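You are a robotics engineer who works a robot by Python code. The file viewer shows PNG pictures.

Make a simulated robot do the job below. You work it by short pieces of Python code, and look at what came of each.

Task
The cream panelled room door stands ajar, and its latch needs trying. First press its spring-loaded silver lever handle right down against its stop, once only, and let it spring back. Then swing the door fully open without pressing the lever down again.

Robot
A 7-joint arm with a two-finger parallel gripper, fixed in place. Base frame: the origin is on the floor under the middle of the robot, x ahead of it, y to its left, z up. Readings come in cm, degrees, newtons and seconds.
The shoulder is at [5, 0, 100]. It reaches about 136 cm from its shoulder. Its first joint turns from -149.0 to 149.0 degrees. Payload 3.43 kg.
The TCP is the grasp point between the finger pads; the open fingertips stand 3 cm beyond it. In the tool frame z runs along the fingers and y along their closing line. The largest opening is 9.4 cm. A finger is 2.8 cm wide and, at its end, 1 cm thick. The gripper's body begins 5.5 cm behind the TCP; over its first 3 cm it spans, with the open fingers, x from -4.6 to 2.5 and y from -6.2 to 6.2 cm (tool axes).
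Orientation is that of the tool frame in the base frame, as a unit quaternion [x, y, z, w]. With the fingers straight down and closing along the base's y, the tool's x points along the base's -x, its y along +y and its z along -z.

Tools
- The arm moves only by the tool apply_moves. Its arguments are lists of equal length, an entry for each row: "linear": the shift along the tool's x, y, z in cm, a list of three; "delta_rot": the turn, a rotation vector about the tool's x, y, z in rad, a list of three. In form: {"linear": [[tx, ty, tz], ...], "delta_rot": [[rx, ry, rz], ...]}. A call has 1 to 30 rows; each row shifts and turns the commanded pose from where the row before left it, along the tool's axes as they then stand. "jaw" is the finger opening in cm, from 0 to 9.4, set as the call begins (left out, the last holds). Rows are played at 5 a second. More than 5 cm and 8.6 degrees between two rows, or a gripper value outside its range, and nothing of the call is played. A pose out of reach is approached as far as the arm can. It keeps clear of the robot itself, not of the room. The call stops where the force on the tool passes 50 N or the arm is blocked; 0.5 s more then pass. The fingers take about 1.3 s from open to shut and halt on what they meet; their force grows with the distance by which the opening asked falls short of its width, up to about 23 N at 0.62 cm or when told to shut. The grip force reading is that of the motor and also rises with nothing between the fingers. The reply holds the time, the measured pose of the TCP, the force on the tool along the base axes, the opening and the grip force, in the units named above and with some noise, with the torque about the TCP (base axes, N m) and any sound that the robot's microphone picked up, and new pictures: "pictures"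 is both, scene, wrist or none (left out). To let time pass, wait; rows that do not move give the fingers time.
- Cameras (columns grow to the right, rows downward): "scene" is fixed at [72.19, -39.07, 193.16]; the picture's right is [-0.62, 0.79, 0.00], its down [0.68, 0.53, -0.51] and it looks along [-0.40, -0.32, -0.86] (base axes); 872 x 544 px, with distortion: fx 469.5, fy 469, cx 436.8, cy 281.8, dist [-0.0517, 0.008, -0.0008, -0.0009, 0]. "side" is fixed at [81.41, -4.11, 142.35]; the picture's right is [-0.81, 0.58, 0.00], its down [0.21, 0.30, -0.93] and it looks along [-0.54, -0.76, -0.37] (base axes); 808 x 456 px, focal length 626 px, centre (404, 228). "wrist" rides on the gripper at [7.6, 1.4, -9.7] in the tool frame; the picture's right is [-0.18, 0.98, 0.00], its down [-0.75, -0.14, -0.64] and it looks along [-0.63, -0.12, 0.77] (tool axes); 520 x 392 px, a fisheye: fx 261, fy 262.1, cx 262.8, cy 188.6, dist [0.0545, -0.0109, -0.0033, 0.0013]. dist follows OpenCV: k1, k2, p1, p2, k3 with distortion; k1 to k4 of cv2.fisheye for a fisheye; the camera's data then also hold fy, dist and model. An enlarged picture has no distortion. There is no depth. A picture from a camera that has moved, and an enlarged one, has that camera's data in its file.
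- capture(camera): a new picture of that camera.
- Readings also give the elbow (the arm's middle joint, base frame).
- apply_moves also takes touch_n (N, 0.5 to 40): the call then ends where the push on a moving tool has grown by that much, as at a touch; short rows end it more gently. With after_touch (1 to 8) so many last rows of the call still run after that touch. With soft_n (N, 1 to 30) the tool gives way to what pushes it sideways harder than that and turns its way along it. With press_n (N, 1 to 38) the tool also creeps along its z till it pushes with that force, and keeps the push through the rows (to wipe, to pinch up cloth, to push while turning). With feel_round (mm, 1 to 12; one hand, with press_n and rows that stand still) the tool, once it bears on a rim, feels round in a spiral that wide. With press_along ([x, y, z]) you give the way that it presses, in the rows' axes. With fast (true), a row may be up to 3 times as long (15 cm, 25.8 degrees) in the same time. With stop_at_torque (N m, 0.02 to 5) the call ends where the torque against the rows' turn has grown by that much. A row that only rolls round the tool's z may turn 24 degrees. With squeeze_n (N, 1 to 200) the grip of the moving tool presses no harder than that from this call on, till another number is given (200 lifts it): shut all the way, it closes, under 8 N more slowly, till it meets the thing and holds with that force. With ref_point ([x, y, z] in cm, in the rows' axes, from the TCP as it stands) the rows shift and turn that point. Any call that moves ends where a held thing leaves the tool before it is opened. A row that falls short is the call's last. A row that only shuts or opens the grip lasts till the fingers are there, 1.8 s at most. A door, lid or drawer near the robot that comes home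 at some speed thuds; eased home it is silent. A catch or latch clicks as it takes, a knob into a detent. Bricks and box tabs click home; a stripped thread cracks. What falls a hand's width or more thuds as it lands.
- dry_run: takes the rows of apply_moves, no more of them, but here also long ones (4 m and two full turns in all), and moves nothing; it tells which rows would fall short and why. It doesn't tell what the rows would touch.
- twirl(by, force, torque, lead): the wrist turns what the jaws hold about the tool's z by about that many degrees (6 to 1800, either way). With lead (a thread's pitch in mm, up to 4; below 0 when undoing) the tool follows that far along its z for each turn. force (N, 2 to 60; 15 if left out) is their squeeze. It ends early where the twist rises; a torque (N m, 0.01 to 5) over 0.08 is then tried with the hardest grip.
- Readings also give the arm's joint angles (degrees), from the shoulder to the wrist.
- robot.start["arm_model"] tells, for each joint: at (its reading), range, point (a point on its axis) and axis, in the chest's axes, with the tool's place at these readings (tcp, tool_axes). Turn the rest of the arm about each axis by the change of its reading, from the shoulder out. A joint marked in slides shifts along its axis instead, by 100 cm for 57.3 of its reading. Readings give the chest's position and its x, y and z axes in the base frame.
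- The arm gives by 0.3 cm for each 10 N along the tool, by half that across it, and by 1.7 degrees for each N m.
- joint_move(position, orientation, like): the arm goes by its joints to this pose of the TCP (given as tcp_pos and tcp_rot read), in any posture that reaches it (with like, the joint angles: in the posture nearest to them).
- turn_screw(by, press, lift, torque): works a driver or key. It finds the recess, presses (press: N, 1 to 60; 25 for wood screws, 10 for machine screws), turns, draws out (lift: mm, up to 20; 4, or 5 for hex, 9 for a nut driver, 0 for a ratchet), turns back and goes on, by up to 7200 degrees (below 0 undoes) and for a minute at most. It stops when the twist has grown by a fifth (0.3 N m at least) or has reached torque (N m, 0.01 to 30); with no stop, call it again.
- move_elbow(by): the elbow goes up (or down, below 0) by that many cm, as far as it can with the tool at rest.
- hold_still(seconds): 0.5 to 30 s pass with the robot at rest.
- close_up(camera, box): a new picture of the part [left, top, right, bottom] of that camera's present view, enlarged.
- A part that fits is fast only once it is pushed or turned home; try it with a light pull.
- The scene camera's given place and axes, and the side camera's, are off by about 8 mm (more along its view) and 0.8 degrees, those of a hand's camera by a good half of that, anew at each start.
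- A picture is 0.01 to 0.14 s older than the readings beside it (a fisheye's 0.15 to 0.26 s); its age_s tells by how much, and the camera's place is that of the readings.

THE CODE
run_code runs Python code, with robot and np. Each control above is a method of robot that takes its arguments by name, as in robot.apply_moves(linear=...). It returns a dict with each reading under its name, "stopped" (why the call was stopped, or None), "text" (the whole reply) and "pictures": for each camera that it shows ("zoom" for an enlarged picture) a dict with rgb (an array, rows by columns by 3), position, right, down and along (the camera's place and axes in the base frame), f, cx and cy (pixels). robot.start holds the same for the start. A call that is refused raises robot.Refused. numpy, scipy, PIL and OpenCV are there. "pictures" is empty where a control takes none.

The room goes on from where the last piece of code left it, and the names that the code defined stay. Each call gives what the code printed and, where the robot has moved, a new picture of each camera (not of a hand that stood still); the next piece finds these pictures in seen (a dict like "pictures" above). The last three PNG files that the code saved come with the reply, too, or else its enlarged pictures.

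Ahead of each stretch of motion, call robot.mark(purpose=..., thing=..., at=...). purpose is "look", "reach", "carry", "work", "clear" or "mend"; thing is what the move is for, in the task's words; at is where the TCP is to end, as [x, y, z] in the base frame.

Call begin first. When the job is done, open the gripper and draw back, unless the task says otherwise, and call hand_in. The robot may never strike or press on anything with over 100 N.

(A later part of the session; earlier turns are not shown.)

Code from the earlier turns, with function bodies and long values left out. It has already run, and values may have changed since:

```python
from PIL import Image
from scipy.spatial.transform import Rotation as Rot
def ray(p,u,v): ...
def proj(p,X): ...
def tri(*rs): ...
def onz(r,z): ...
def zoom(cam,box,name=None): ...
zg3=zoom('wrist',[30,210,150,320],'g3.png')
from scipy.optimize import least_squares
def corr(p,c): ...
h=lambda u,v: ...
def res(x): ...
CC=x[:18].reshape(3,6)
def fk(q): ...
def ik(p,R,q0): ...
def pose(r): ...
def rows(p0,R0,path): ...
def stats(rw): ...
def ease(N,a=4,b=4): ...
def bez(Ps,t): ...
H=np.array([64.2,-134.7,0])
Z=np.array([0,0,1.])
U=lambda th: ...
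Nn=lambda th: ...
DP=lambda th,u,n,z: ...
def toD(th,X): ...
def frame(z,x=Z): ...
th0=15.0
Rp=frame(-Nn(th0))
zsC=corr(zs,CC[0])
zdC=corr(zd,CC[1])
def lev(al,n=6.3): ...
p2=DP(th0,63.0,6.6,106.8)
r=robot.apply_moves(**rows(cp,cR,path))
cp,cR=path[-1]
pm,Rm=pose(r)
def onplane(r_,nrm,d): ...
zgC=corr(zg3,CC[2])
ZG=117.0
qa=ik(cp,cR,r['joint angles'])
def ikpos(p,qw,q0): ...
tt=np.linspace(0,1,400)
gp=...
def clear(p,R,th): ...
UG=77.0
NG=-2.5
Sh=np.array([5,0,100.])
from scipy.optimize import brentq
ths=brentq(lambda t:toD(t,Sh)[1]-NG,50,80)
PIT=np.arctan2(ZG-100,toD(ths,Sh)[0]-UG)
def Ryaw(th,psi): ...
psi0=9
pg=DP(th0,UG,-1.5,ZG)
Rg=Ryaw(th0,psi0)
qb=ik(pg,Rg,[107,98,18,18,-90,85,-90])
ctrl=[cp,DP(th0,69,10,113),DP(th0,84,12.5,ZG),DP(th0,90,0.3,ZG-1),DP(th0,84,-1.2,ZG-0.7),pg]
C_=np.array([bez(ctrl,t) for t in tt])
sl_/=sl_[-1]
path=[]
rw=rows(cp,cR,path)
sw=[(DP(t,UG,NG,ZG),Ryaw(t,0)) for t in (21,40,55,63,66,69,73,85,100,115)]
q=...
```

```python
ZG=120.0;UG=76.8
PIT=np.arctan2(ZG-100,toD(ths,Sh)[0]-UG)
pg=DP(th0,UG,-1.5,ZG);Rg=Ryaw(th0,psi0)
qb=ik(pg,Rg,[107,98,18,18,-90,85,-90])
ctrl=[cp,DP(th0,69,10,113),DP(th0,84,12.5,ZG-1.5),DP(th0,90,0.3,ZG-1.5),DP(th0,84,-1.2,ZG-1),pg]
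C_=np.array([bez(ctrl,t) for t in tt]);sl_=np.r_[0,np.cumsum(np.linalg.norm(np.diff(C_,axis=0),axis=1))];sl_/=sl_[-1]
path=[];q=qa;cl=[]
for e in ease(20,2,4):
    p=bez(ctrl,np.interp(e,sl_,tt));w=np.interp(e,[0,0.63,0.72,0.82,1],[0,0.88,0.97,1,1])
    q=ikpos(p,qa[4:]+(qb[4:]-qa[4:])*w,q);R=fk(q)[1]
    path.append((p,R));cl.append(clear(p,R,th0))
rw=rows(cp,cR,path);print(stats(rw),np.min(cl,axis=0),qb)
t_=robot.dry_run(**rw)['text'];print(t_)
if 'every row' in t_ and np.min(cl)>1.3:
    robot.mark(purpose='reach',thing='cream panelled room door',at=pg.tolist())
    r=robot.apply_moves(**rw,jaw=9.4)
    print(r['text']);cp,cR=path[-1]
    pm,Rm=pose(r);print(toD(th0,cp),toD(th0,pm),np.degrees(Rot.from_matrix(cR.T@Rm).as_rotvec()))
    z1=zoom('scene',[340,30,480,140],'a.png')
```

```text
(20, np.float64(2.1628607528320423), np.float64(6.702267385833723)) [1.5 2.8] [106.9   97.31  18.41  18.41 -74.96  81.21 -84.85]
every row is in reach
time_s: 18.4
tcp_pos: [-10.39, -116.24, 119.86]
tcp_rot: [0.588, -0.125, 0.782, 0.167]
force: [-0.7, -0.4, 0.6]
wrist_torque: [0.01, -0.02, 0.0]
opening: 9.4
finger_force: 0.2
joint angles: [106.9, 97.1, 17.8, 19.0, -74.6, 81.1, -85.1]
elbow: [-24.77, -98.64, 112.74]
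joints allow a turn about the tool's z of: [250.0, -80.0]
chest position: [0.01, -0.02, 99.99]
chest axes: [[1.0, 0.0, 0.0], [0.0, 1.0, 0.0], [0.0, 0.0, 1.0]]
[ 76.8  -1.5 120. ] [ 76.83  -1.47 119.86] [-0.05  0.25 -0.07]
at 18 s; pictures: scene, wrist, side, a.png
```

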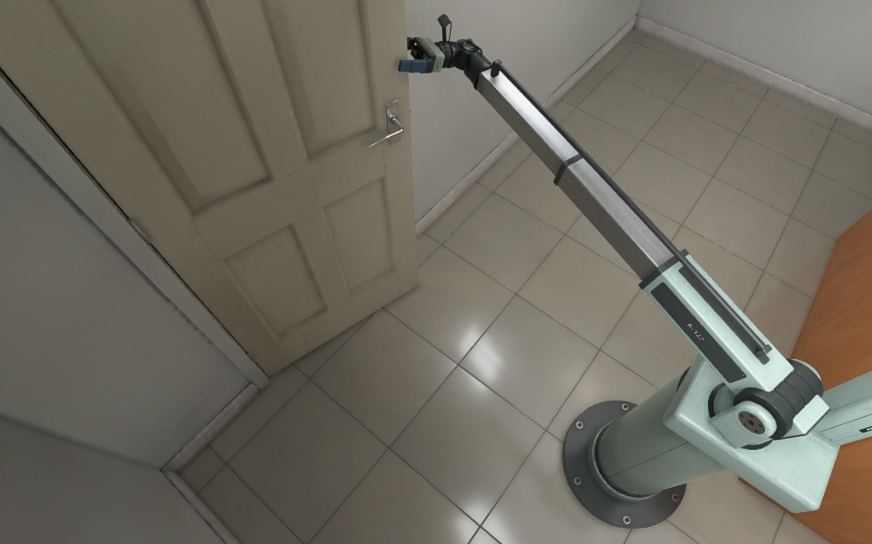

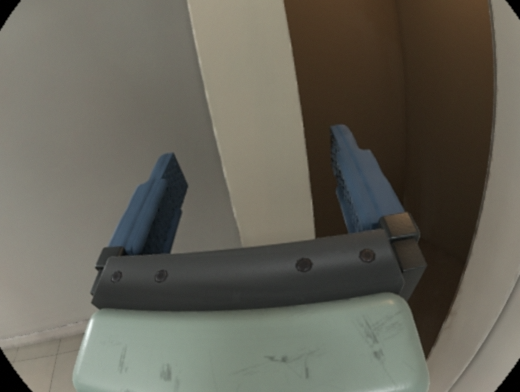

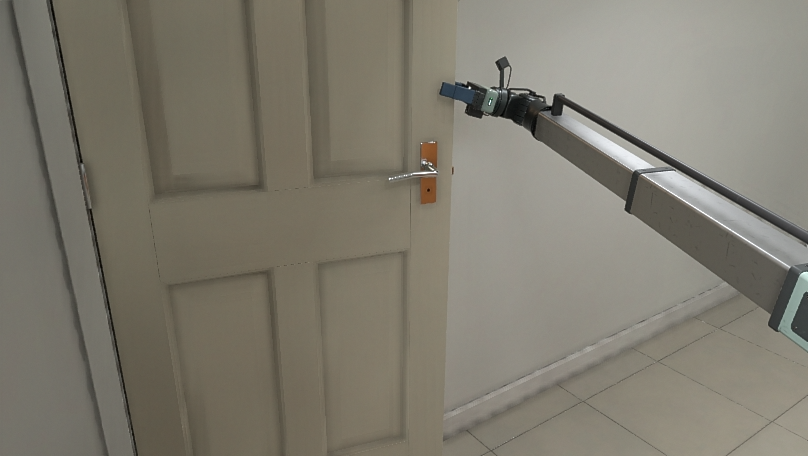

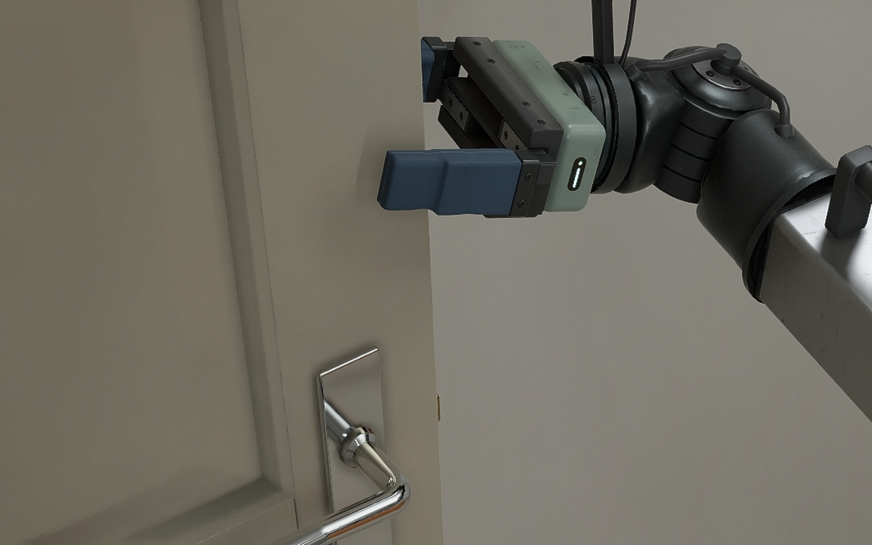

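```python
thg=th0+np.degrees(1.0/UG)
path=[(DP(thg+2.0*e,UG,NG,ZG),Ryaw(thg+2.0*e,(psi0-0.75)*(1-e))) for e in (0.0,0.05,0.15,0.32,0.55,0.78,0.93,1.0)]
rw=rows(cp,cR,path);print(stats(rw))
t_=robot.dry_run(**rw)['text'];print(t_)
if 'every row' in t_:
    robot.mark(purpose='work',thing='cream panelled room door',at=path[-1][0].tolist())
    r=robot.apply_moves(**rw,jaw=0,squeeze_n=7.5)
    print(r['text']);cp,cR=path[-1];thc=thg+2
    pm,Rm=pose(r);print(toD(thc,cp),toD(thc,pm),np.degrees(Rot.from_matrix(cR.T@Rm).as_rotvec()))
    z1=zoom('scene',[340,30,480,140],'a.png')
```

```text
(8, np.float64(0.6169148558854843), np.float64(1.4375000000000013))
every row is in reach
time_s: 23.9
tcp_pos: [-9.82, -113.73, 119.87]
tcp_rot: [0.595, -0.094, 0.788, 0.125]
force: [-1.9, 0.3, -0.6]
wrist_torque: [0.01, 0.04, -0.04]
opening: 4.46
finger_force: 6.4
joint angles: [107.1, 97.3, 17.6, 18.8, -74.3, 87.1, -83.3]
elbow: [-25.02, -98.22, 113.04]
joints allow a turn about the tool's z of: [250.0, -90.0]
chest position: [0.01, -0.02, 99.99]
chest axes: [[1.0, 0.0, 0.0], [0.0, 1.0, 0.0], [0.0, 0.0, 1.0]]
[ 76.8  -2.5 120. ] [ 76.89  -2.59 119.87] [-0.24  0.02 -0.1 ]
at 24 s; pictures: scene, wrist, side, a.png
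```

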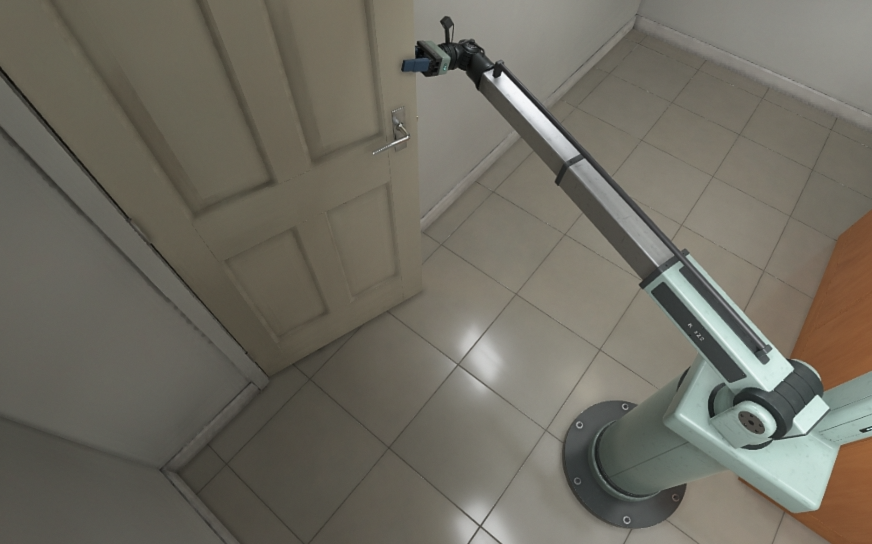

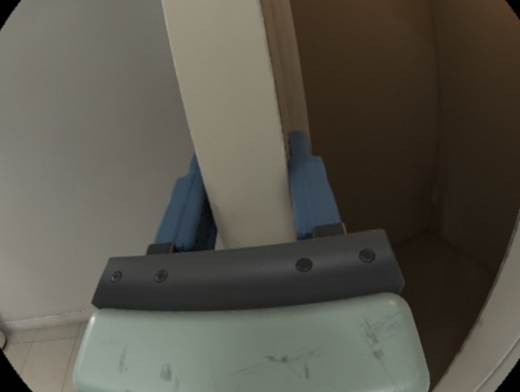

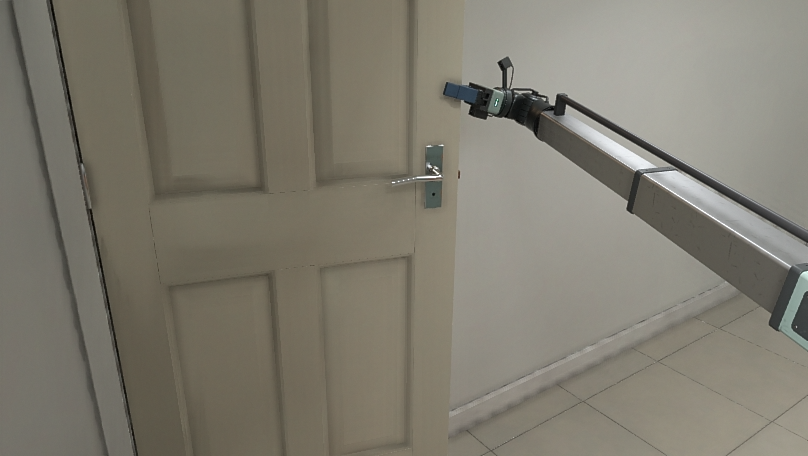

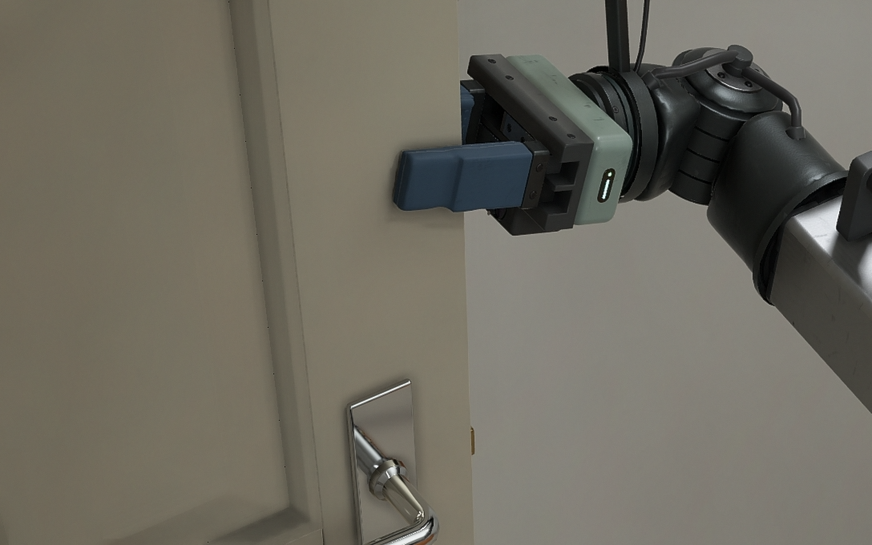

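```python
T=thc+(76-thc)*ease(30,6,6)
path=[(DP(t,UG,NG,ZG),Ryaw(t,0)) for t in T]
print(T)
rw=rows(cp,cR,path);print(stats(rw))
t_=robot.dry_run(**rw)['text'];print(t_)
if 'every row' in t_:
    robot.mark(purpose='work',thing='cream panelled room door',at=path[-1][0].tolist())
    r=robot.apply_moves(**rw)
    print(r['text']);cp,cR=path[-1];thc=T[-1]
    pm,Rm=pose(r);print(toD(thc,cp),toD(thc,pm),np.degrees(Rot.from_matrix(cR.T@Rm).as_rotvec()))
    F=np.array(r['force']);print(F@U(thc),F@Nn(thc))
```

```text
[18.09 18.79 19.83 21.21 22.95 25.03 27.46 29.88 32.31 34.74 37.16 39.59 42.02 44.45 46.87 49.3  51.73 54.15 56.58 59.01 61.44 63.86 66.29 68.72 70.8  72.53
 73.92 74.96 75.65 76.  ]
(30, np.float64(3.2549948652734138), np.float64(2.4272483835107104))
every row is in reach
time_s: 30.2
tcp_pos: [42.94, -60.85, 120.05]
tcp_rot: [0.475, -0.371, 0.629, 0.491]
force: [-0.6, 0.5, -0.6]
wrist_torque: [-0.03, -0.02, -0.06]
opening: 4.45
finger_force: 6.8
joint angles: [51.8, 105.2, 1.1, 2.1, -94.9, -23.1, -91.6]
elbow: [32.23, -34.49, 111.81]
joints allow a turn about the tool's z of: [260.0, -80.0]
chest position: [0.0, -0.02, 99.99]
chest axes: [[1.0, 0.0, 0.0001], [0.0, 1.0, 0.0], [-0.0001, 0.0, 1.0]]
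[ 76.8  -2.5 120. ] [ 76.8   -2.76 120.05] [ 0.03 -0.01  0.02]
0.6303010004977988 -0.46121648796576403
at 30 s; pictures: scene, wrist, side
```

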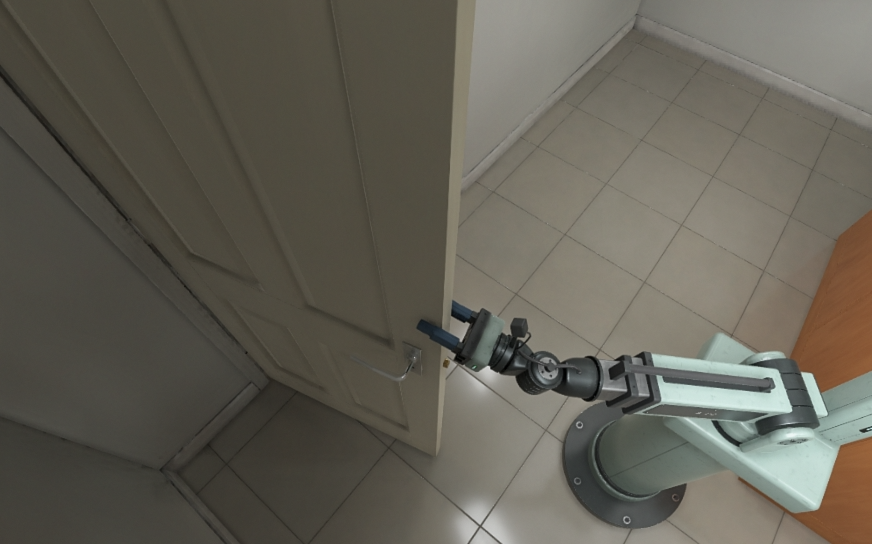

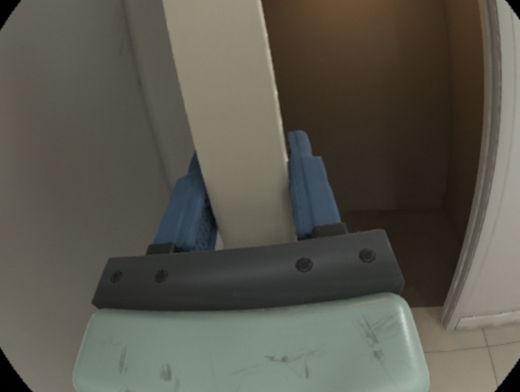

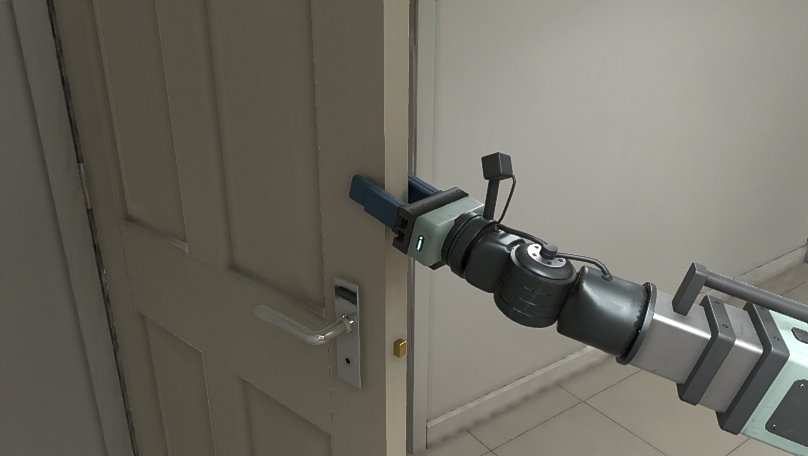

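```python
T=thc+1.1*np.arange(1,31)
path=[(DP(t,UG,NG,ZG),Ryaw(t,0)) for t in T]
rw=rows(cp,cR,path);print(stats(rw))
t_=robot.dry_run(**rw)['text'];print(t_)
def ang(p): return brentq(lambda t:toD(t,p)[1]-NG,10,140)
if 'every row' in t_:
    robot.mark(purpose='work',thing='cream panelled room door',at=DP(95,UG,NG,ZG).tolist())
    r=robot.apply_moves(**rw,touch_n=6)
    print(r['text'])
    pm,Rm=pose(r);thc=ang(pm);print(thc,toD(thc,pm),np.degrees(Rot.from_matrix(Ryaw(thc,0).T@Rm).as_rotvec()))
    F=np.array(r['force']);print(F@U(thc),F@Nn(thc))
```

```text
(30, np.float64(1.4752124829141087), np.float64(1.100000000000009))
every row is in reach
time_s: 36.0
tcp_pos: [55.02, -58.36, 120.13]
tcp_rot: [0.445, -0.408, 0.588, 0.538]
force: [-0.4, -0.5, -0.5]
wrist_torque: [0.01, 0.12, -0.06]
opening: 4.45
finger_force: 5.9
joint angles: [39.1, 103.3, 3.5, 4.5, -99.1, -44.4, -93.0]
elbow: [45.9, -33.09, 112.36]
joints allow a turn about the tool's z of: [260.0, -80.0]
chest position: [0.01, -0.02, 99.99]
chest axes: [[1.0, 0.0, 0.0], [0.0, 1.0, 0.0], [0.0, 0.0, 1.0]]
stopped in row 9: the force on the tool changed by as much as was asked; the commanded pose now lies on the row's line, as far along as the tool got
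85.00626423837022 [ 76.85  -2.5  120.13] [ 0.03 -0.17  0.07]
-0.463283379833833 -0.4420051017462813
at 36 s; pictures: scene, wrist, side
```

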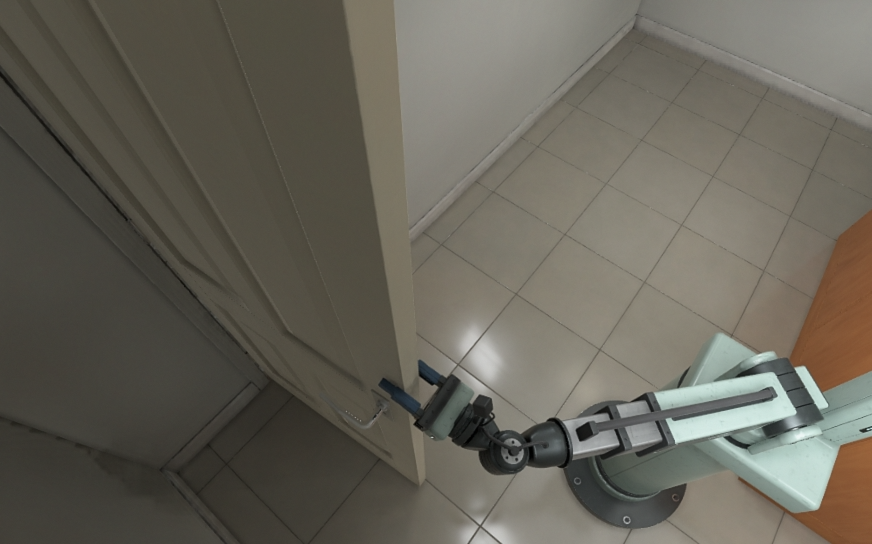

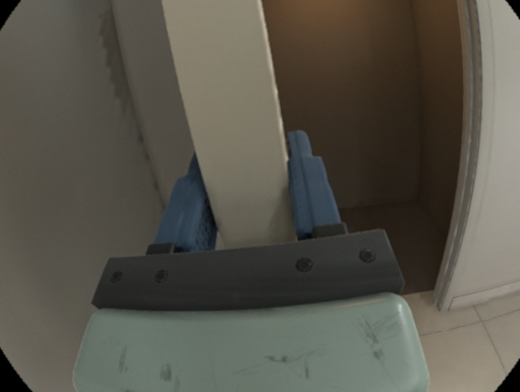

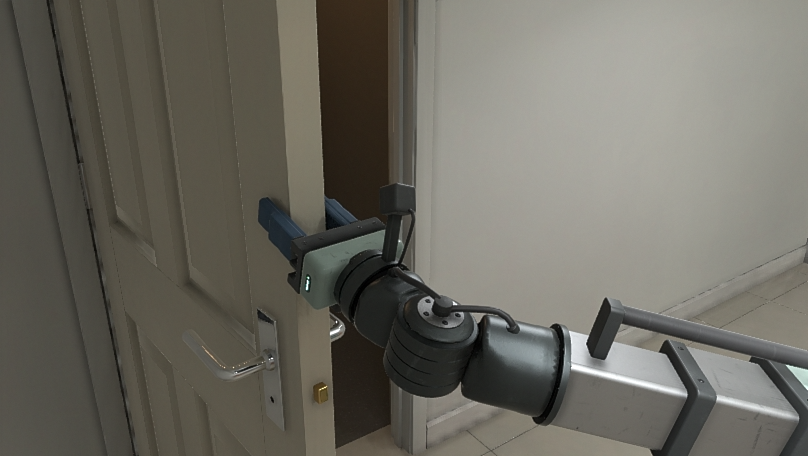

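```python
cp,cR=DP(thc,UG,NG,ZG),Ryaw(thc,0);th_touch=thc
zA=zoom('side',[230,280,400,440])
T=thc+np.array([0.1,0.2,0.28,0.28,0.28,0.28])
path=[(DP(t,UG,NG,ZG),Ryaw(t,0)) for t in T]
robot.mark(purpose='work',thing='cream panelled room door',at=path[-1][0].tolist())
r=robot.apply_moves(**rows(cp,cR,path));cp,cR=path[-1];thcmd=T[-1]
print(r['text'])
pm,Rm=pose(r);thc=ang(pm);print(thcmd,thc,toD(thc,pm))
F=np.array(r.get('mean force',r['force']));print(F@U(thc),F@Nn(thc))
zB=zoom('side',[230,280,400,440])
Image.fromarray(np.vstack([zA['rgb'],zB['rgb']])).save('a.png')
```

```text
time_s: 37.3
tcp_pos: [55.43, -58.49, 120.12]
tcp_rot: [0.443, -0.409, 0.586, 0.541]
force: [-0.9, 1.7, 0.6]
mean force: [-0.17, 0.9, -0.09]
wrist_torque: [-0.01, -0.01, 0.05]
opening: 4.45
finger_force: 6.7
joint angles: [38.8, 103.2, 3.6, 4.5, -99.2, -45.1, -93.0]
elbow: [45.97, -33.29, 112.27]
joints allow a turn about the tool's z of: [260.0, -80.0]
chest position: [0.01, -0.02, 99.99]
chest axes: [[1.0, 0.0, 0.0], [0.0, 1.0, 0.0], [0.0, 0.0, 1.0]]
85.28626423837022 85.3030069568997 [ 76.67  -2.5  120.12]
0.910898171744195 -0.09573150324257514
at 37 s; pictures: scene, wrist, side, a.png
```

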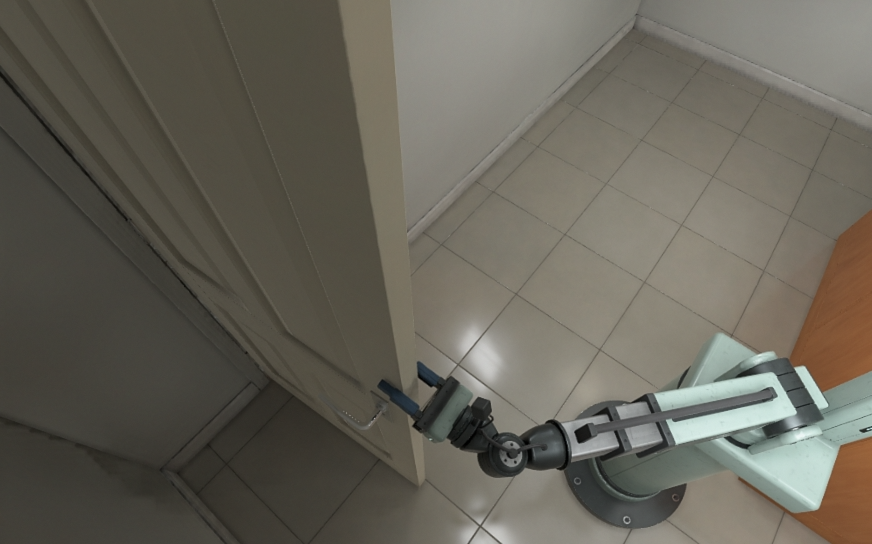

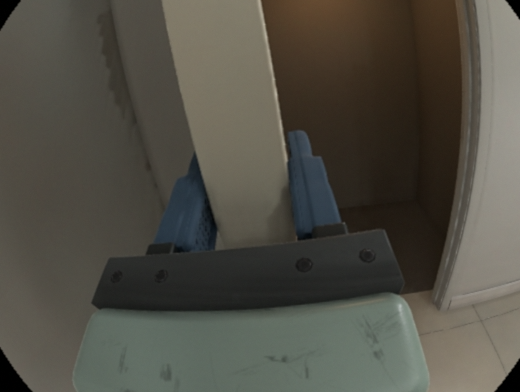

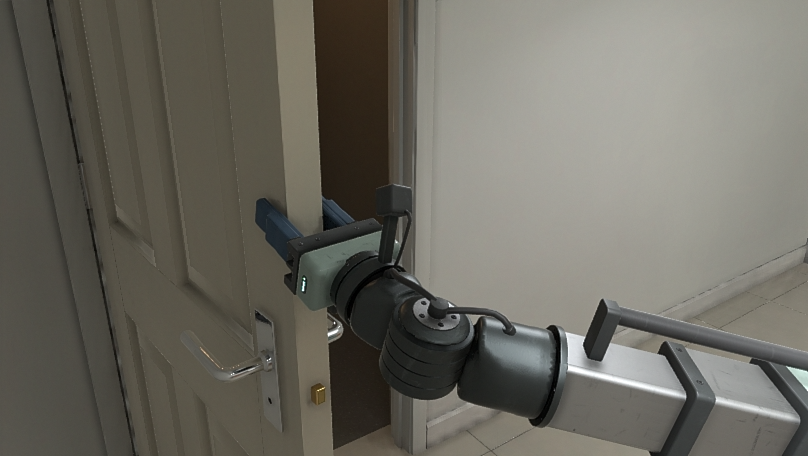

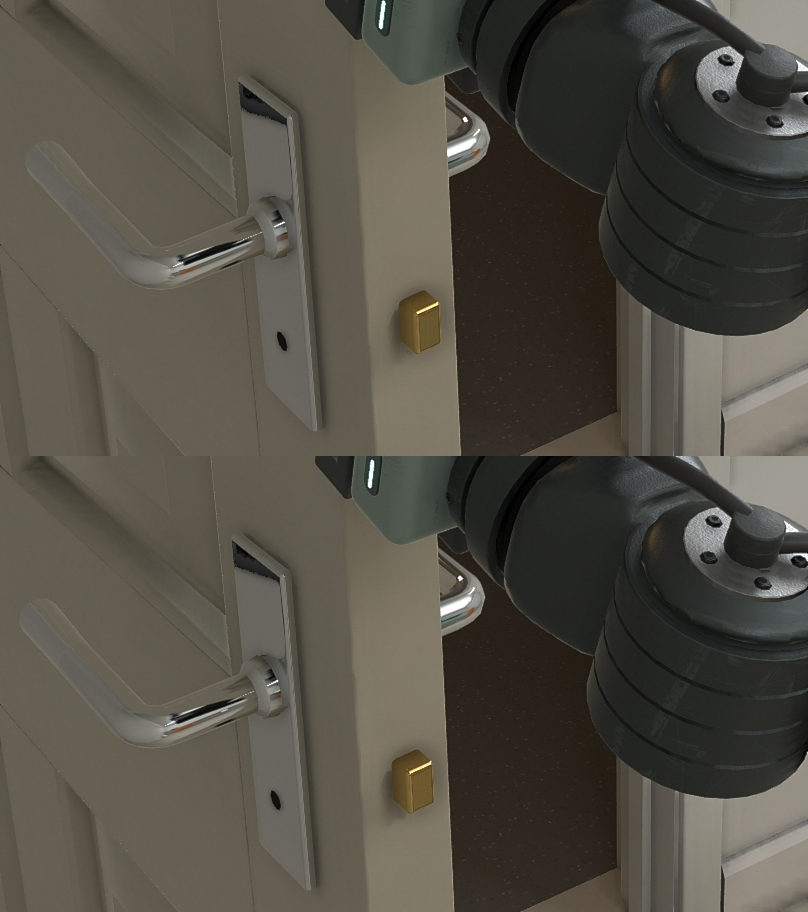

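```python
robot.mark(purpose='work',thing='cream panelled room door',at=DP(95,UG,NG,ZG).tolist())
for k in range(2):
    st=np.full(30,0.36);st[:2]=[.15,.28];st[-1]=.2
    T=thcmd+np.cumsum(st)
    path=[(DP(t,UG,NG,ZG),Ryaw(t,0)) for t in T]
    r=robot.apply_moves(**rows(cp,cR,path),touch_n=11)
    print(r['text'])
    pm,Rm=pose(r);thc=ang(pm)
    thcmd=thc if r['stopped'] else T[-1]
    cp,cR=DP(thcmd,UG,NG,ZG),Ryaw(thcmd,0)
    F=np.array(r['force']);print(thc,toD(thc,pm),F@U(thc),F@Nn(thc))
    if r['stopped']: print(T);break
    robot.mark(purpose='work',thing='cream panelled room door',at=DP(105,UG,NG,ZG).tolist())
```

```text
time_s: 43.9
tcp_pos: [69.18, -58.16, 120.09]
tcp_rot: [0.405, -0.447, 0.535, 0.591]
force: [0.6, 1.3, -0.5]
wrist_torque: [0.0, 0.0, 0.12]
opening: 4.45
finger_force: 5.8
joint angles: [30.5, 100.8, 7.6, 8.5, -102.4, -63.5, -94.4]
elbow: [62.67, -34.09, 112.68]
joints allow a turn about the tool's z of: [260.0, -70.0]
chest position: [0.01, -0.01, 99.99]
chest axes: [[1.0, 0.0, 0.0], [0.0, 1.0, -0.0001], [0.0, 0.0001, 1.0]]
95.59046125447084 [ 76.66  -2.5  120.09] 1.3522670479148904 0.47050380564193933
time_s: 47.5
tcp_pos: [75.2, -58.83, 120.11]
tcp_rot: [0.385, -0.465, 0.509, 0.613]
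force: [-2.3, -0.1, 1.8]
wrist_torque: [0.01, 0.0, 0.09]
opening: 4.45
finger_force: 6.8
joint angles: [28.4, 99.9, 9.6, 10.5, -103.2, -70.2, -95.1]
elbow: [69.96, -35.24, 112.67]
joints allow a turn about the tool's z of: [260.0, -70.0]
chest position: [0.0, -0.02, 99.99]
chest axes: [[1.0, 0.0, 0.0001], [0.0, 1.0, -0.0001], [-0.0001, 0.0001, 1.0]]
stopped in row 16: the force on the tool changed by as much as was asked; the commanded pose now lies on the row's line, as far along as the tool got
100.11829138768282 [ 76.62  -2.5  120.11] -0.5025110485465252 -2.246660331712089
[ 95.79  96.07  96.43  96.79  97.15  97.51  97.87  98.23  98.59  98.95  99.31  99.67 100.03 100.39 100.75 101.11 101.47 101.83 102.19 102.55 102.91 103.27
 103.63 103.99 104.35 104.71 105.07 105.43 105.79 105.99]
at 48 s; pictures: scene, wrist, side
```

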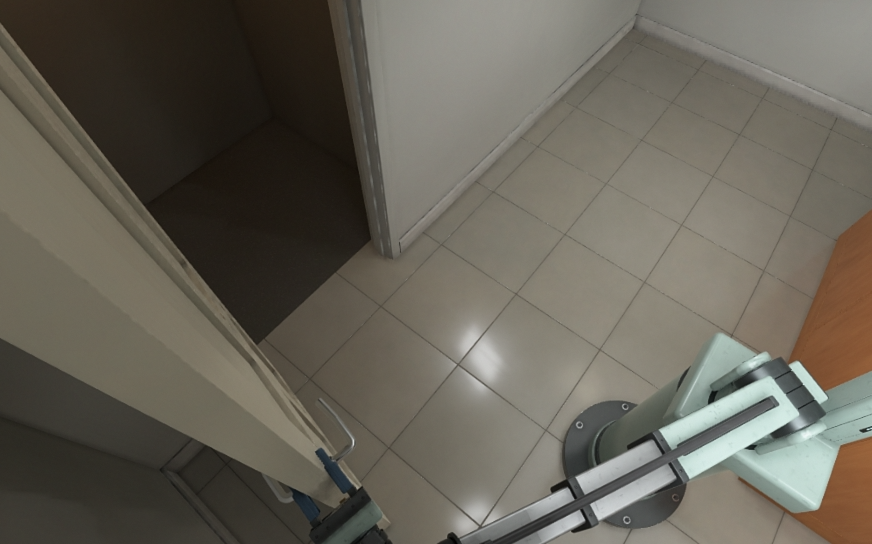

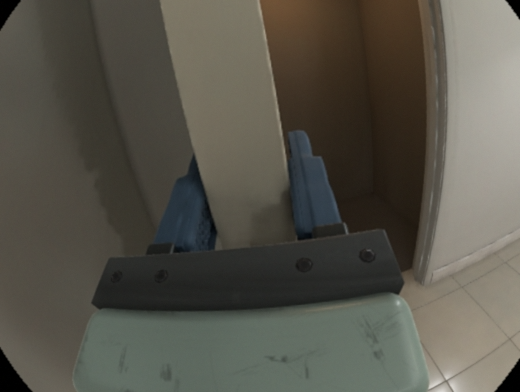

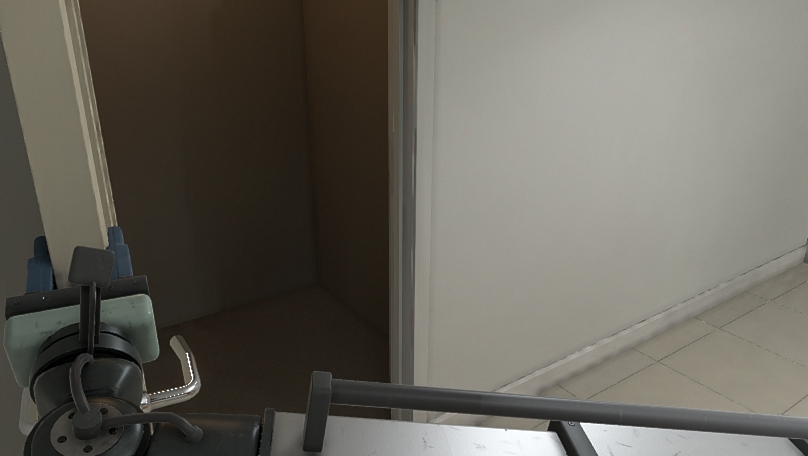

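```python
th_touch=thc
zA=zoom('side',[0,60,170,200])
T=thc+np.array([0.08,0.16,0.22,0.22,0.22,0.22])
path=[(DP(t,UG,NG,ZG),Ryaw(t,0)) for t in T]
robot.mark(purpose='work',thing='cream panelled room door',at=path[-1][0].tolist())
r=robot.apply_moves(**rows(cp,cR,path));cp,cR=path[-1];thcmd=T[-1]
print(r['text'])
pm,Rm=pose(r);thc=ang(pm);print(thcmd,thc,toD(thc,pm))
F=np.array(r.get('mean force',r['force']));print(F@U(thc),F@Nn(thc))
zB=zoom('side',[0,60,170,200])
Image.fromarray(np.vstack([zA['rgb'],zB['rgb']])).save('a.png')
```

```text
time_s: 48.8
tcp_pos: [75.2, -58.84, 120.11]
tcp_rot: [0.384, -0.465, 0.508, 0.615]
force: [-10.0, 3.3, -0.4]
mean force: [-9.76, 3.42, -0.32]
wrist_torque: [0.01, 0.05, 0.21]
opening: 4.51
finger_force: 7.4
joint angles: [28.4, 99.9, 9.7, 10.5, -103.2, -70.7, -95.2]
elbow: [70.29, -35.17, 112.9]
joints allow a turn about the tool's z of: [260.0, -70.0]
chest position: [-0.02, -0.01, 99.99]
chest axes: [[1.0, 0.0, 0.0003], [0.0, 1.0, -0.0001], [-0.0003, 0.0001, 1.0]]
100.33829138768282 100.11960524175872 [ 76.61  -2.5  120.11]
1.6519284263245462 -10.209071087728839
at 49 s; pictures: scene, wrist, side, a.png
```

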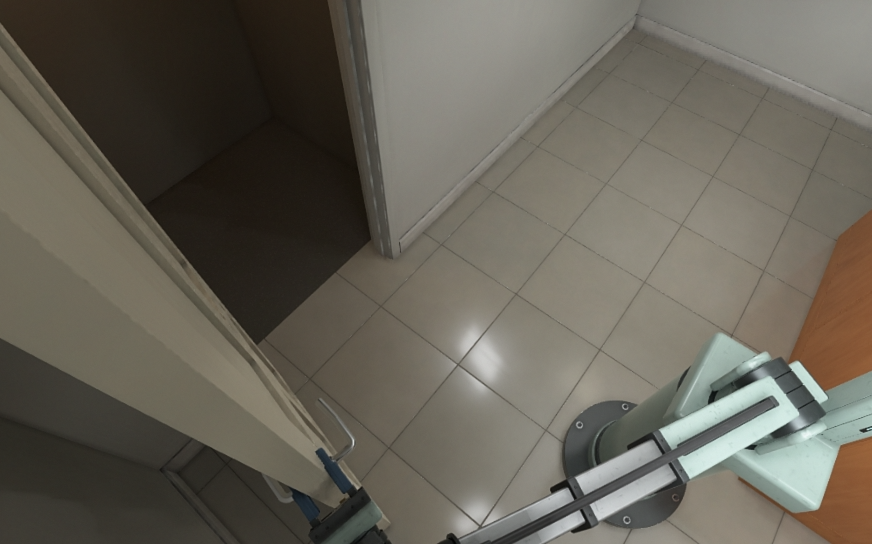

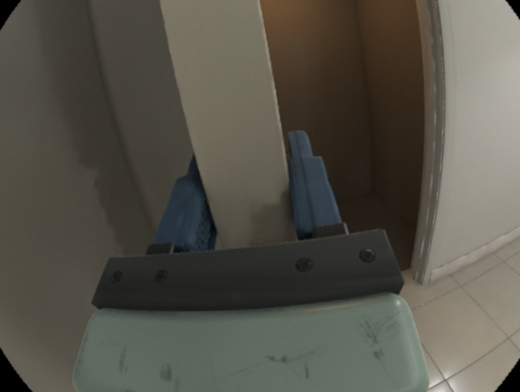

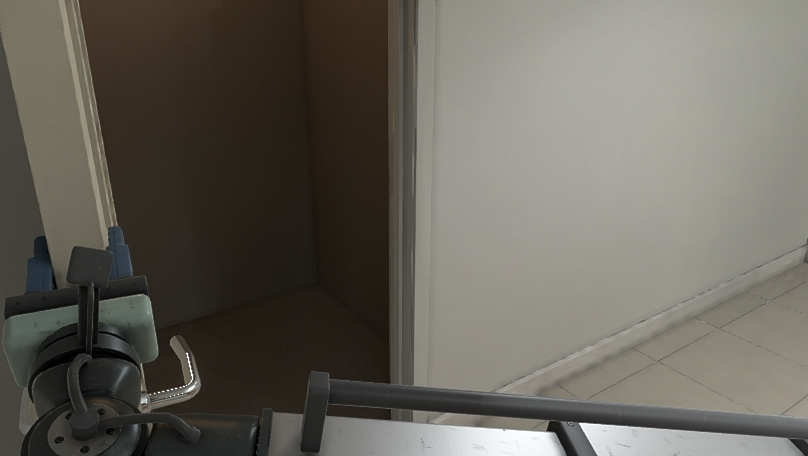

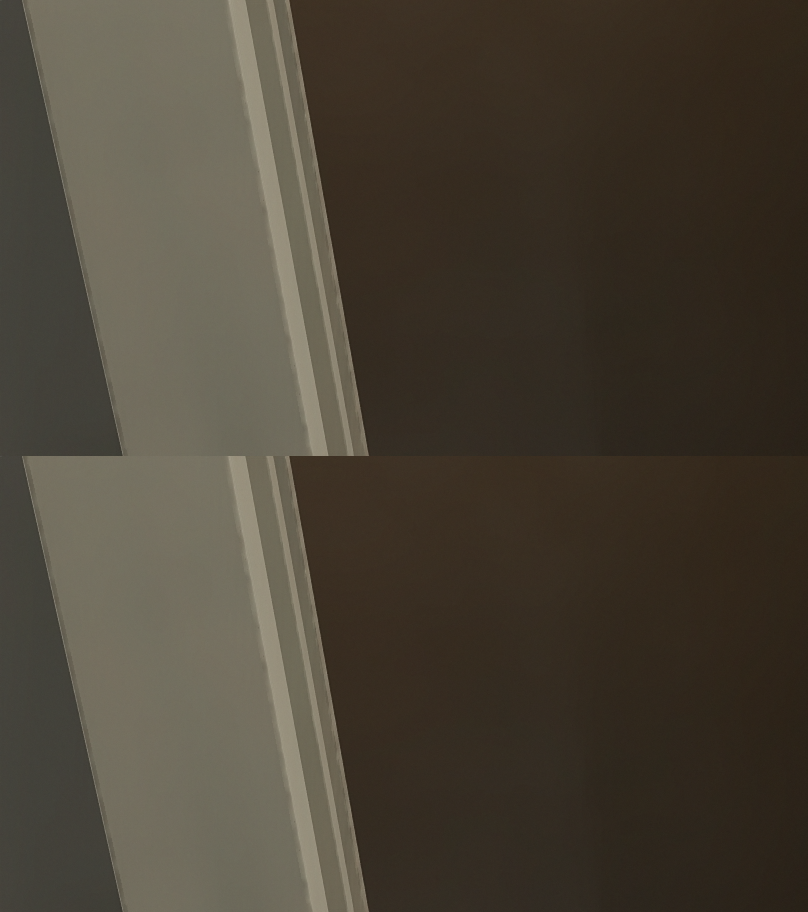

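```python
pe=DP(th_touch,UG+16,NG,ZG)
robot.mark(purpose='clear',thing='cream panelled room door',at=pe.tolist())
r=robot.apply_moves(linear=[[0,0,0]],delta_rot=[[0,0,0]],jaw=9.4)
print(r['text'])
if r['opening']>8:
    path=[(cp+(pe-cp)*e,cR) for e in ease(8,2,2)]
    r=robot.apply_moves(**rows(cp,cR,path));cp,cR=path[-1]
    print(r['text'])
zC=zoom('side',[0,60,170,200])
Image.fromarray(np.vstack([zB['rgb'],zC['rgb']])).save('a.png')
z1=zoom('scene',[240,380,420,530],'b.png')
```

```text
time_s: 50.9
tcp_pos: [75.21, -58.84, 120.1]
tcp_rot: [0.385, -0.465, 0.509, 0.613]
force: [0.0, 0.0, -0.3]
mean force: [-0.07, 0.09, 0.21]
wrist_torque: [0.02, 0.0, -0.02]
opening: 9.43
finger_force: 0.1
joint angles: [28.4, 99.9, 9.6, 10.5, -103.2, -70.3, -95.2]
elbow: [70.23, -35.3, 113.21]
joints allow a turn about the tool's z of: [260.0, -70.0]
chest position: [0.01, -0.02, 99.99]
chest axes: [[1.0, 0.0, 0.0], [0.0, 1.0, 0.0], [0.0, 0.0, 1.0]]
time_s: 52.8
tcp_pos: [78.34, -43.18, 120.29]
tcp_rot: [0.384, -0.467, 0.506, 0.615]
force: [0.5, -0.1, -0.2]
wrist_torque: [-0.02, 0.02, 0.01]
opening: 9.43
finger_force: 0.2
joint angles: [17.5, 100.4, 8.8, 9.6, -104.4, -81.2, -98.3]
elbow: [72.4, -21.4, 113.12]
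joints allow a turn about the tool's z of: [270.0, -70.0]
chest position: [0.01, -0.02, 99.99]
chest axes: [[1.0, 0.0, 0.0], [0.0, 1.0, 0.0], [0.0, 0.0, 1.0]]
at 53 s; pictures: scene, wrist, side, a.png, b.png
```

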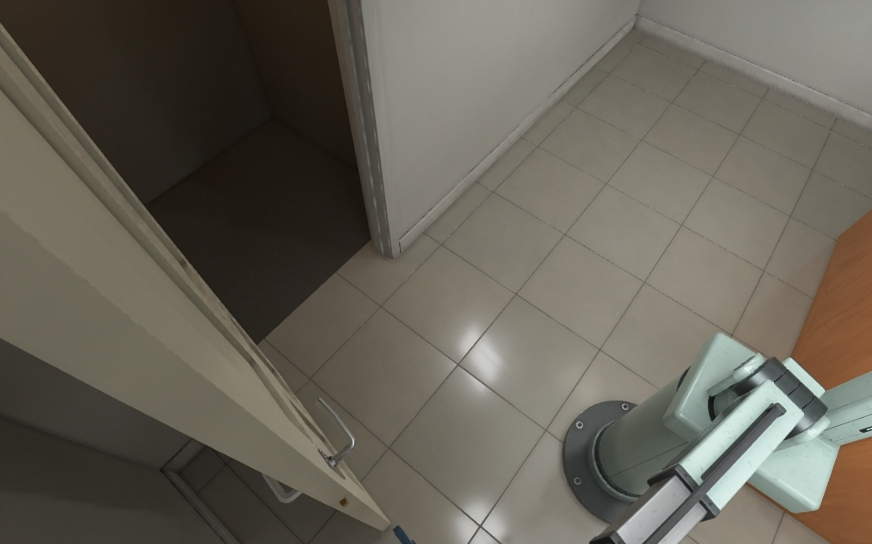

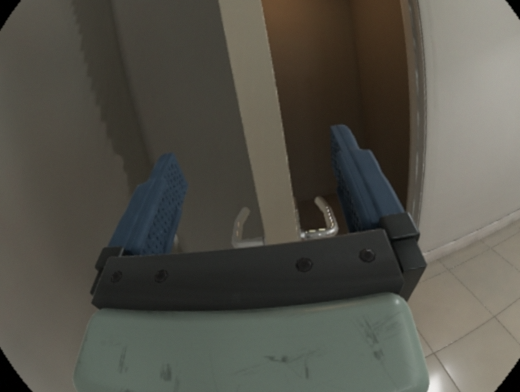

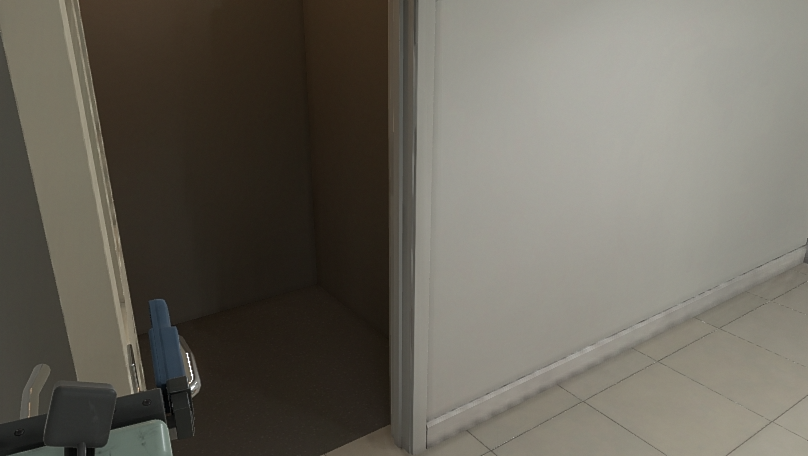

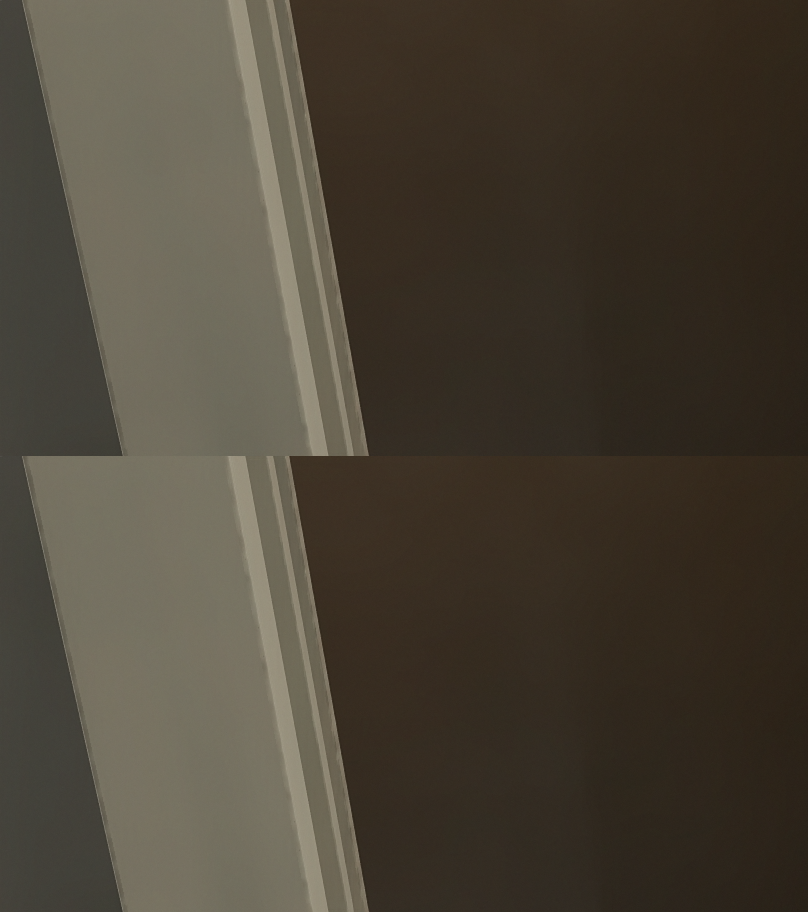

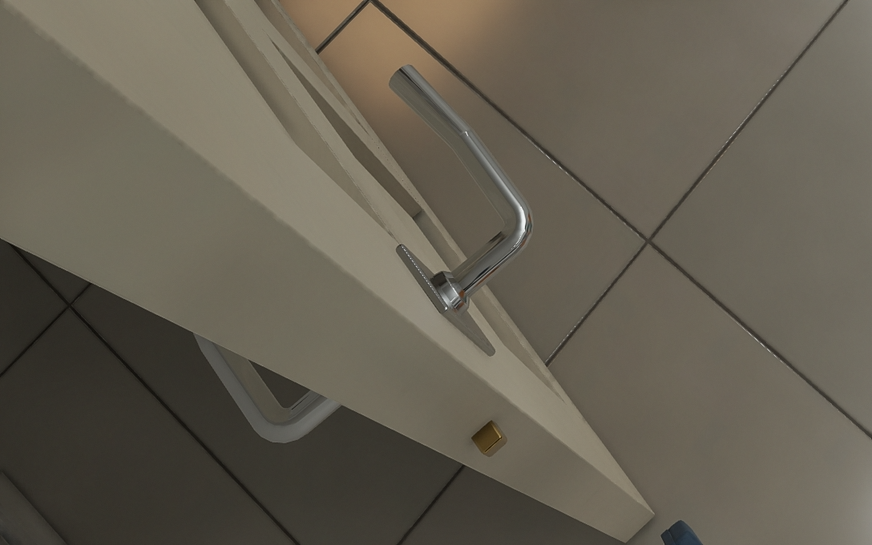

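Request:
hand_in()

```text
Handed in.
```

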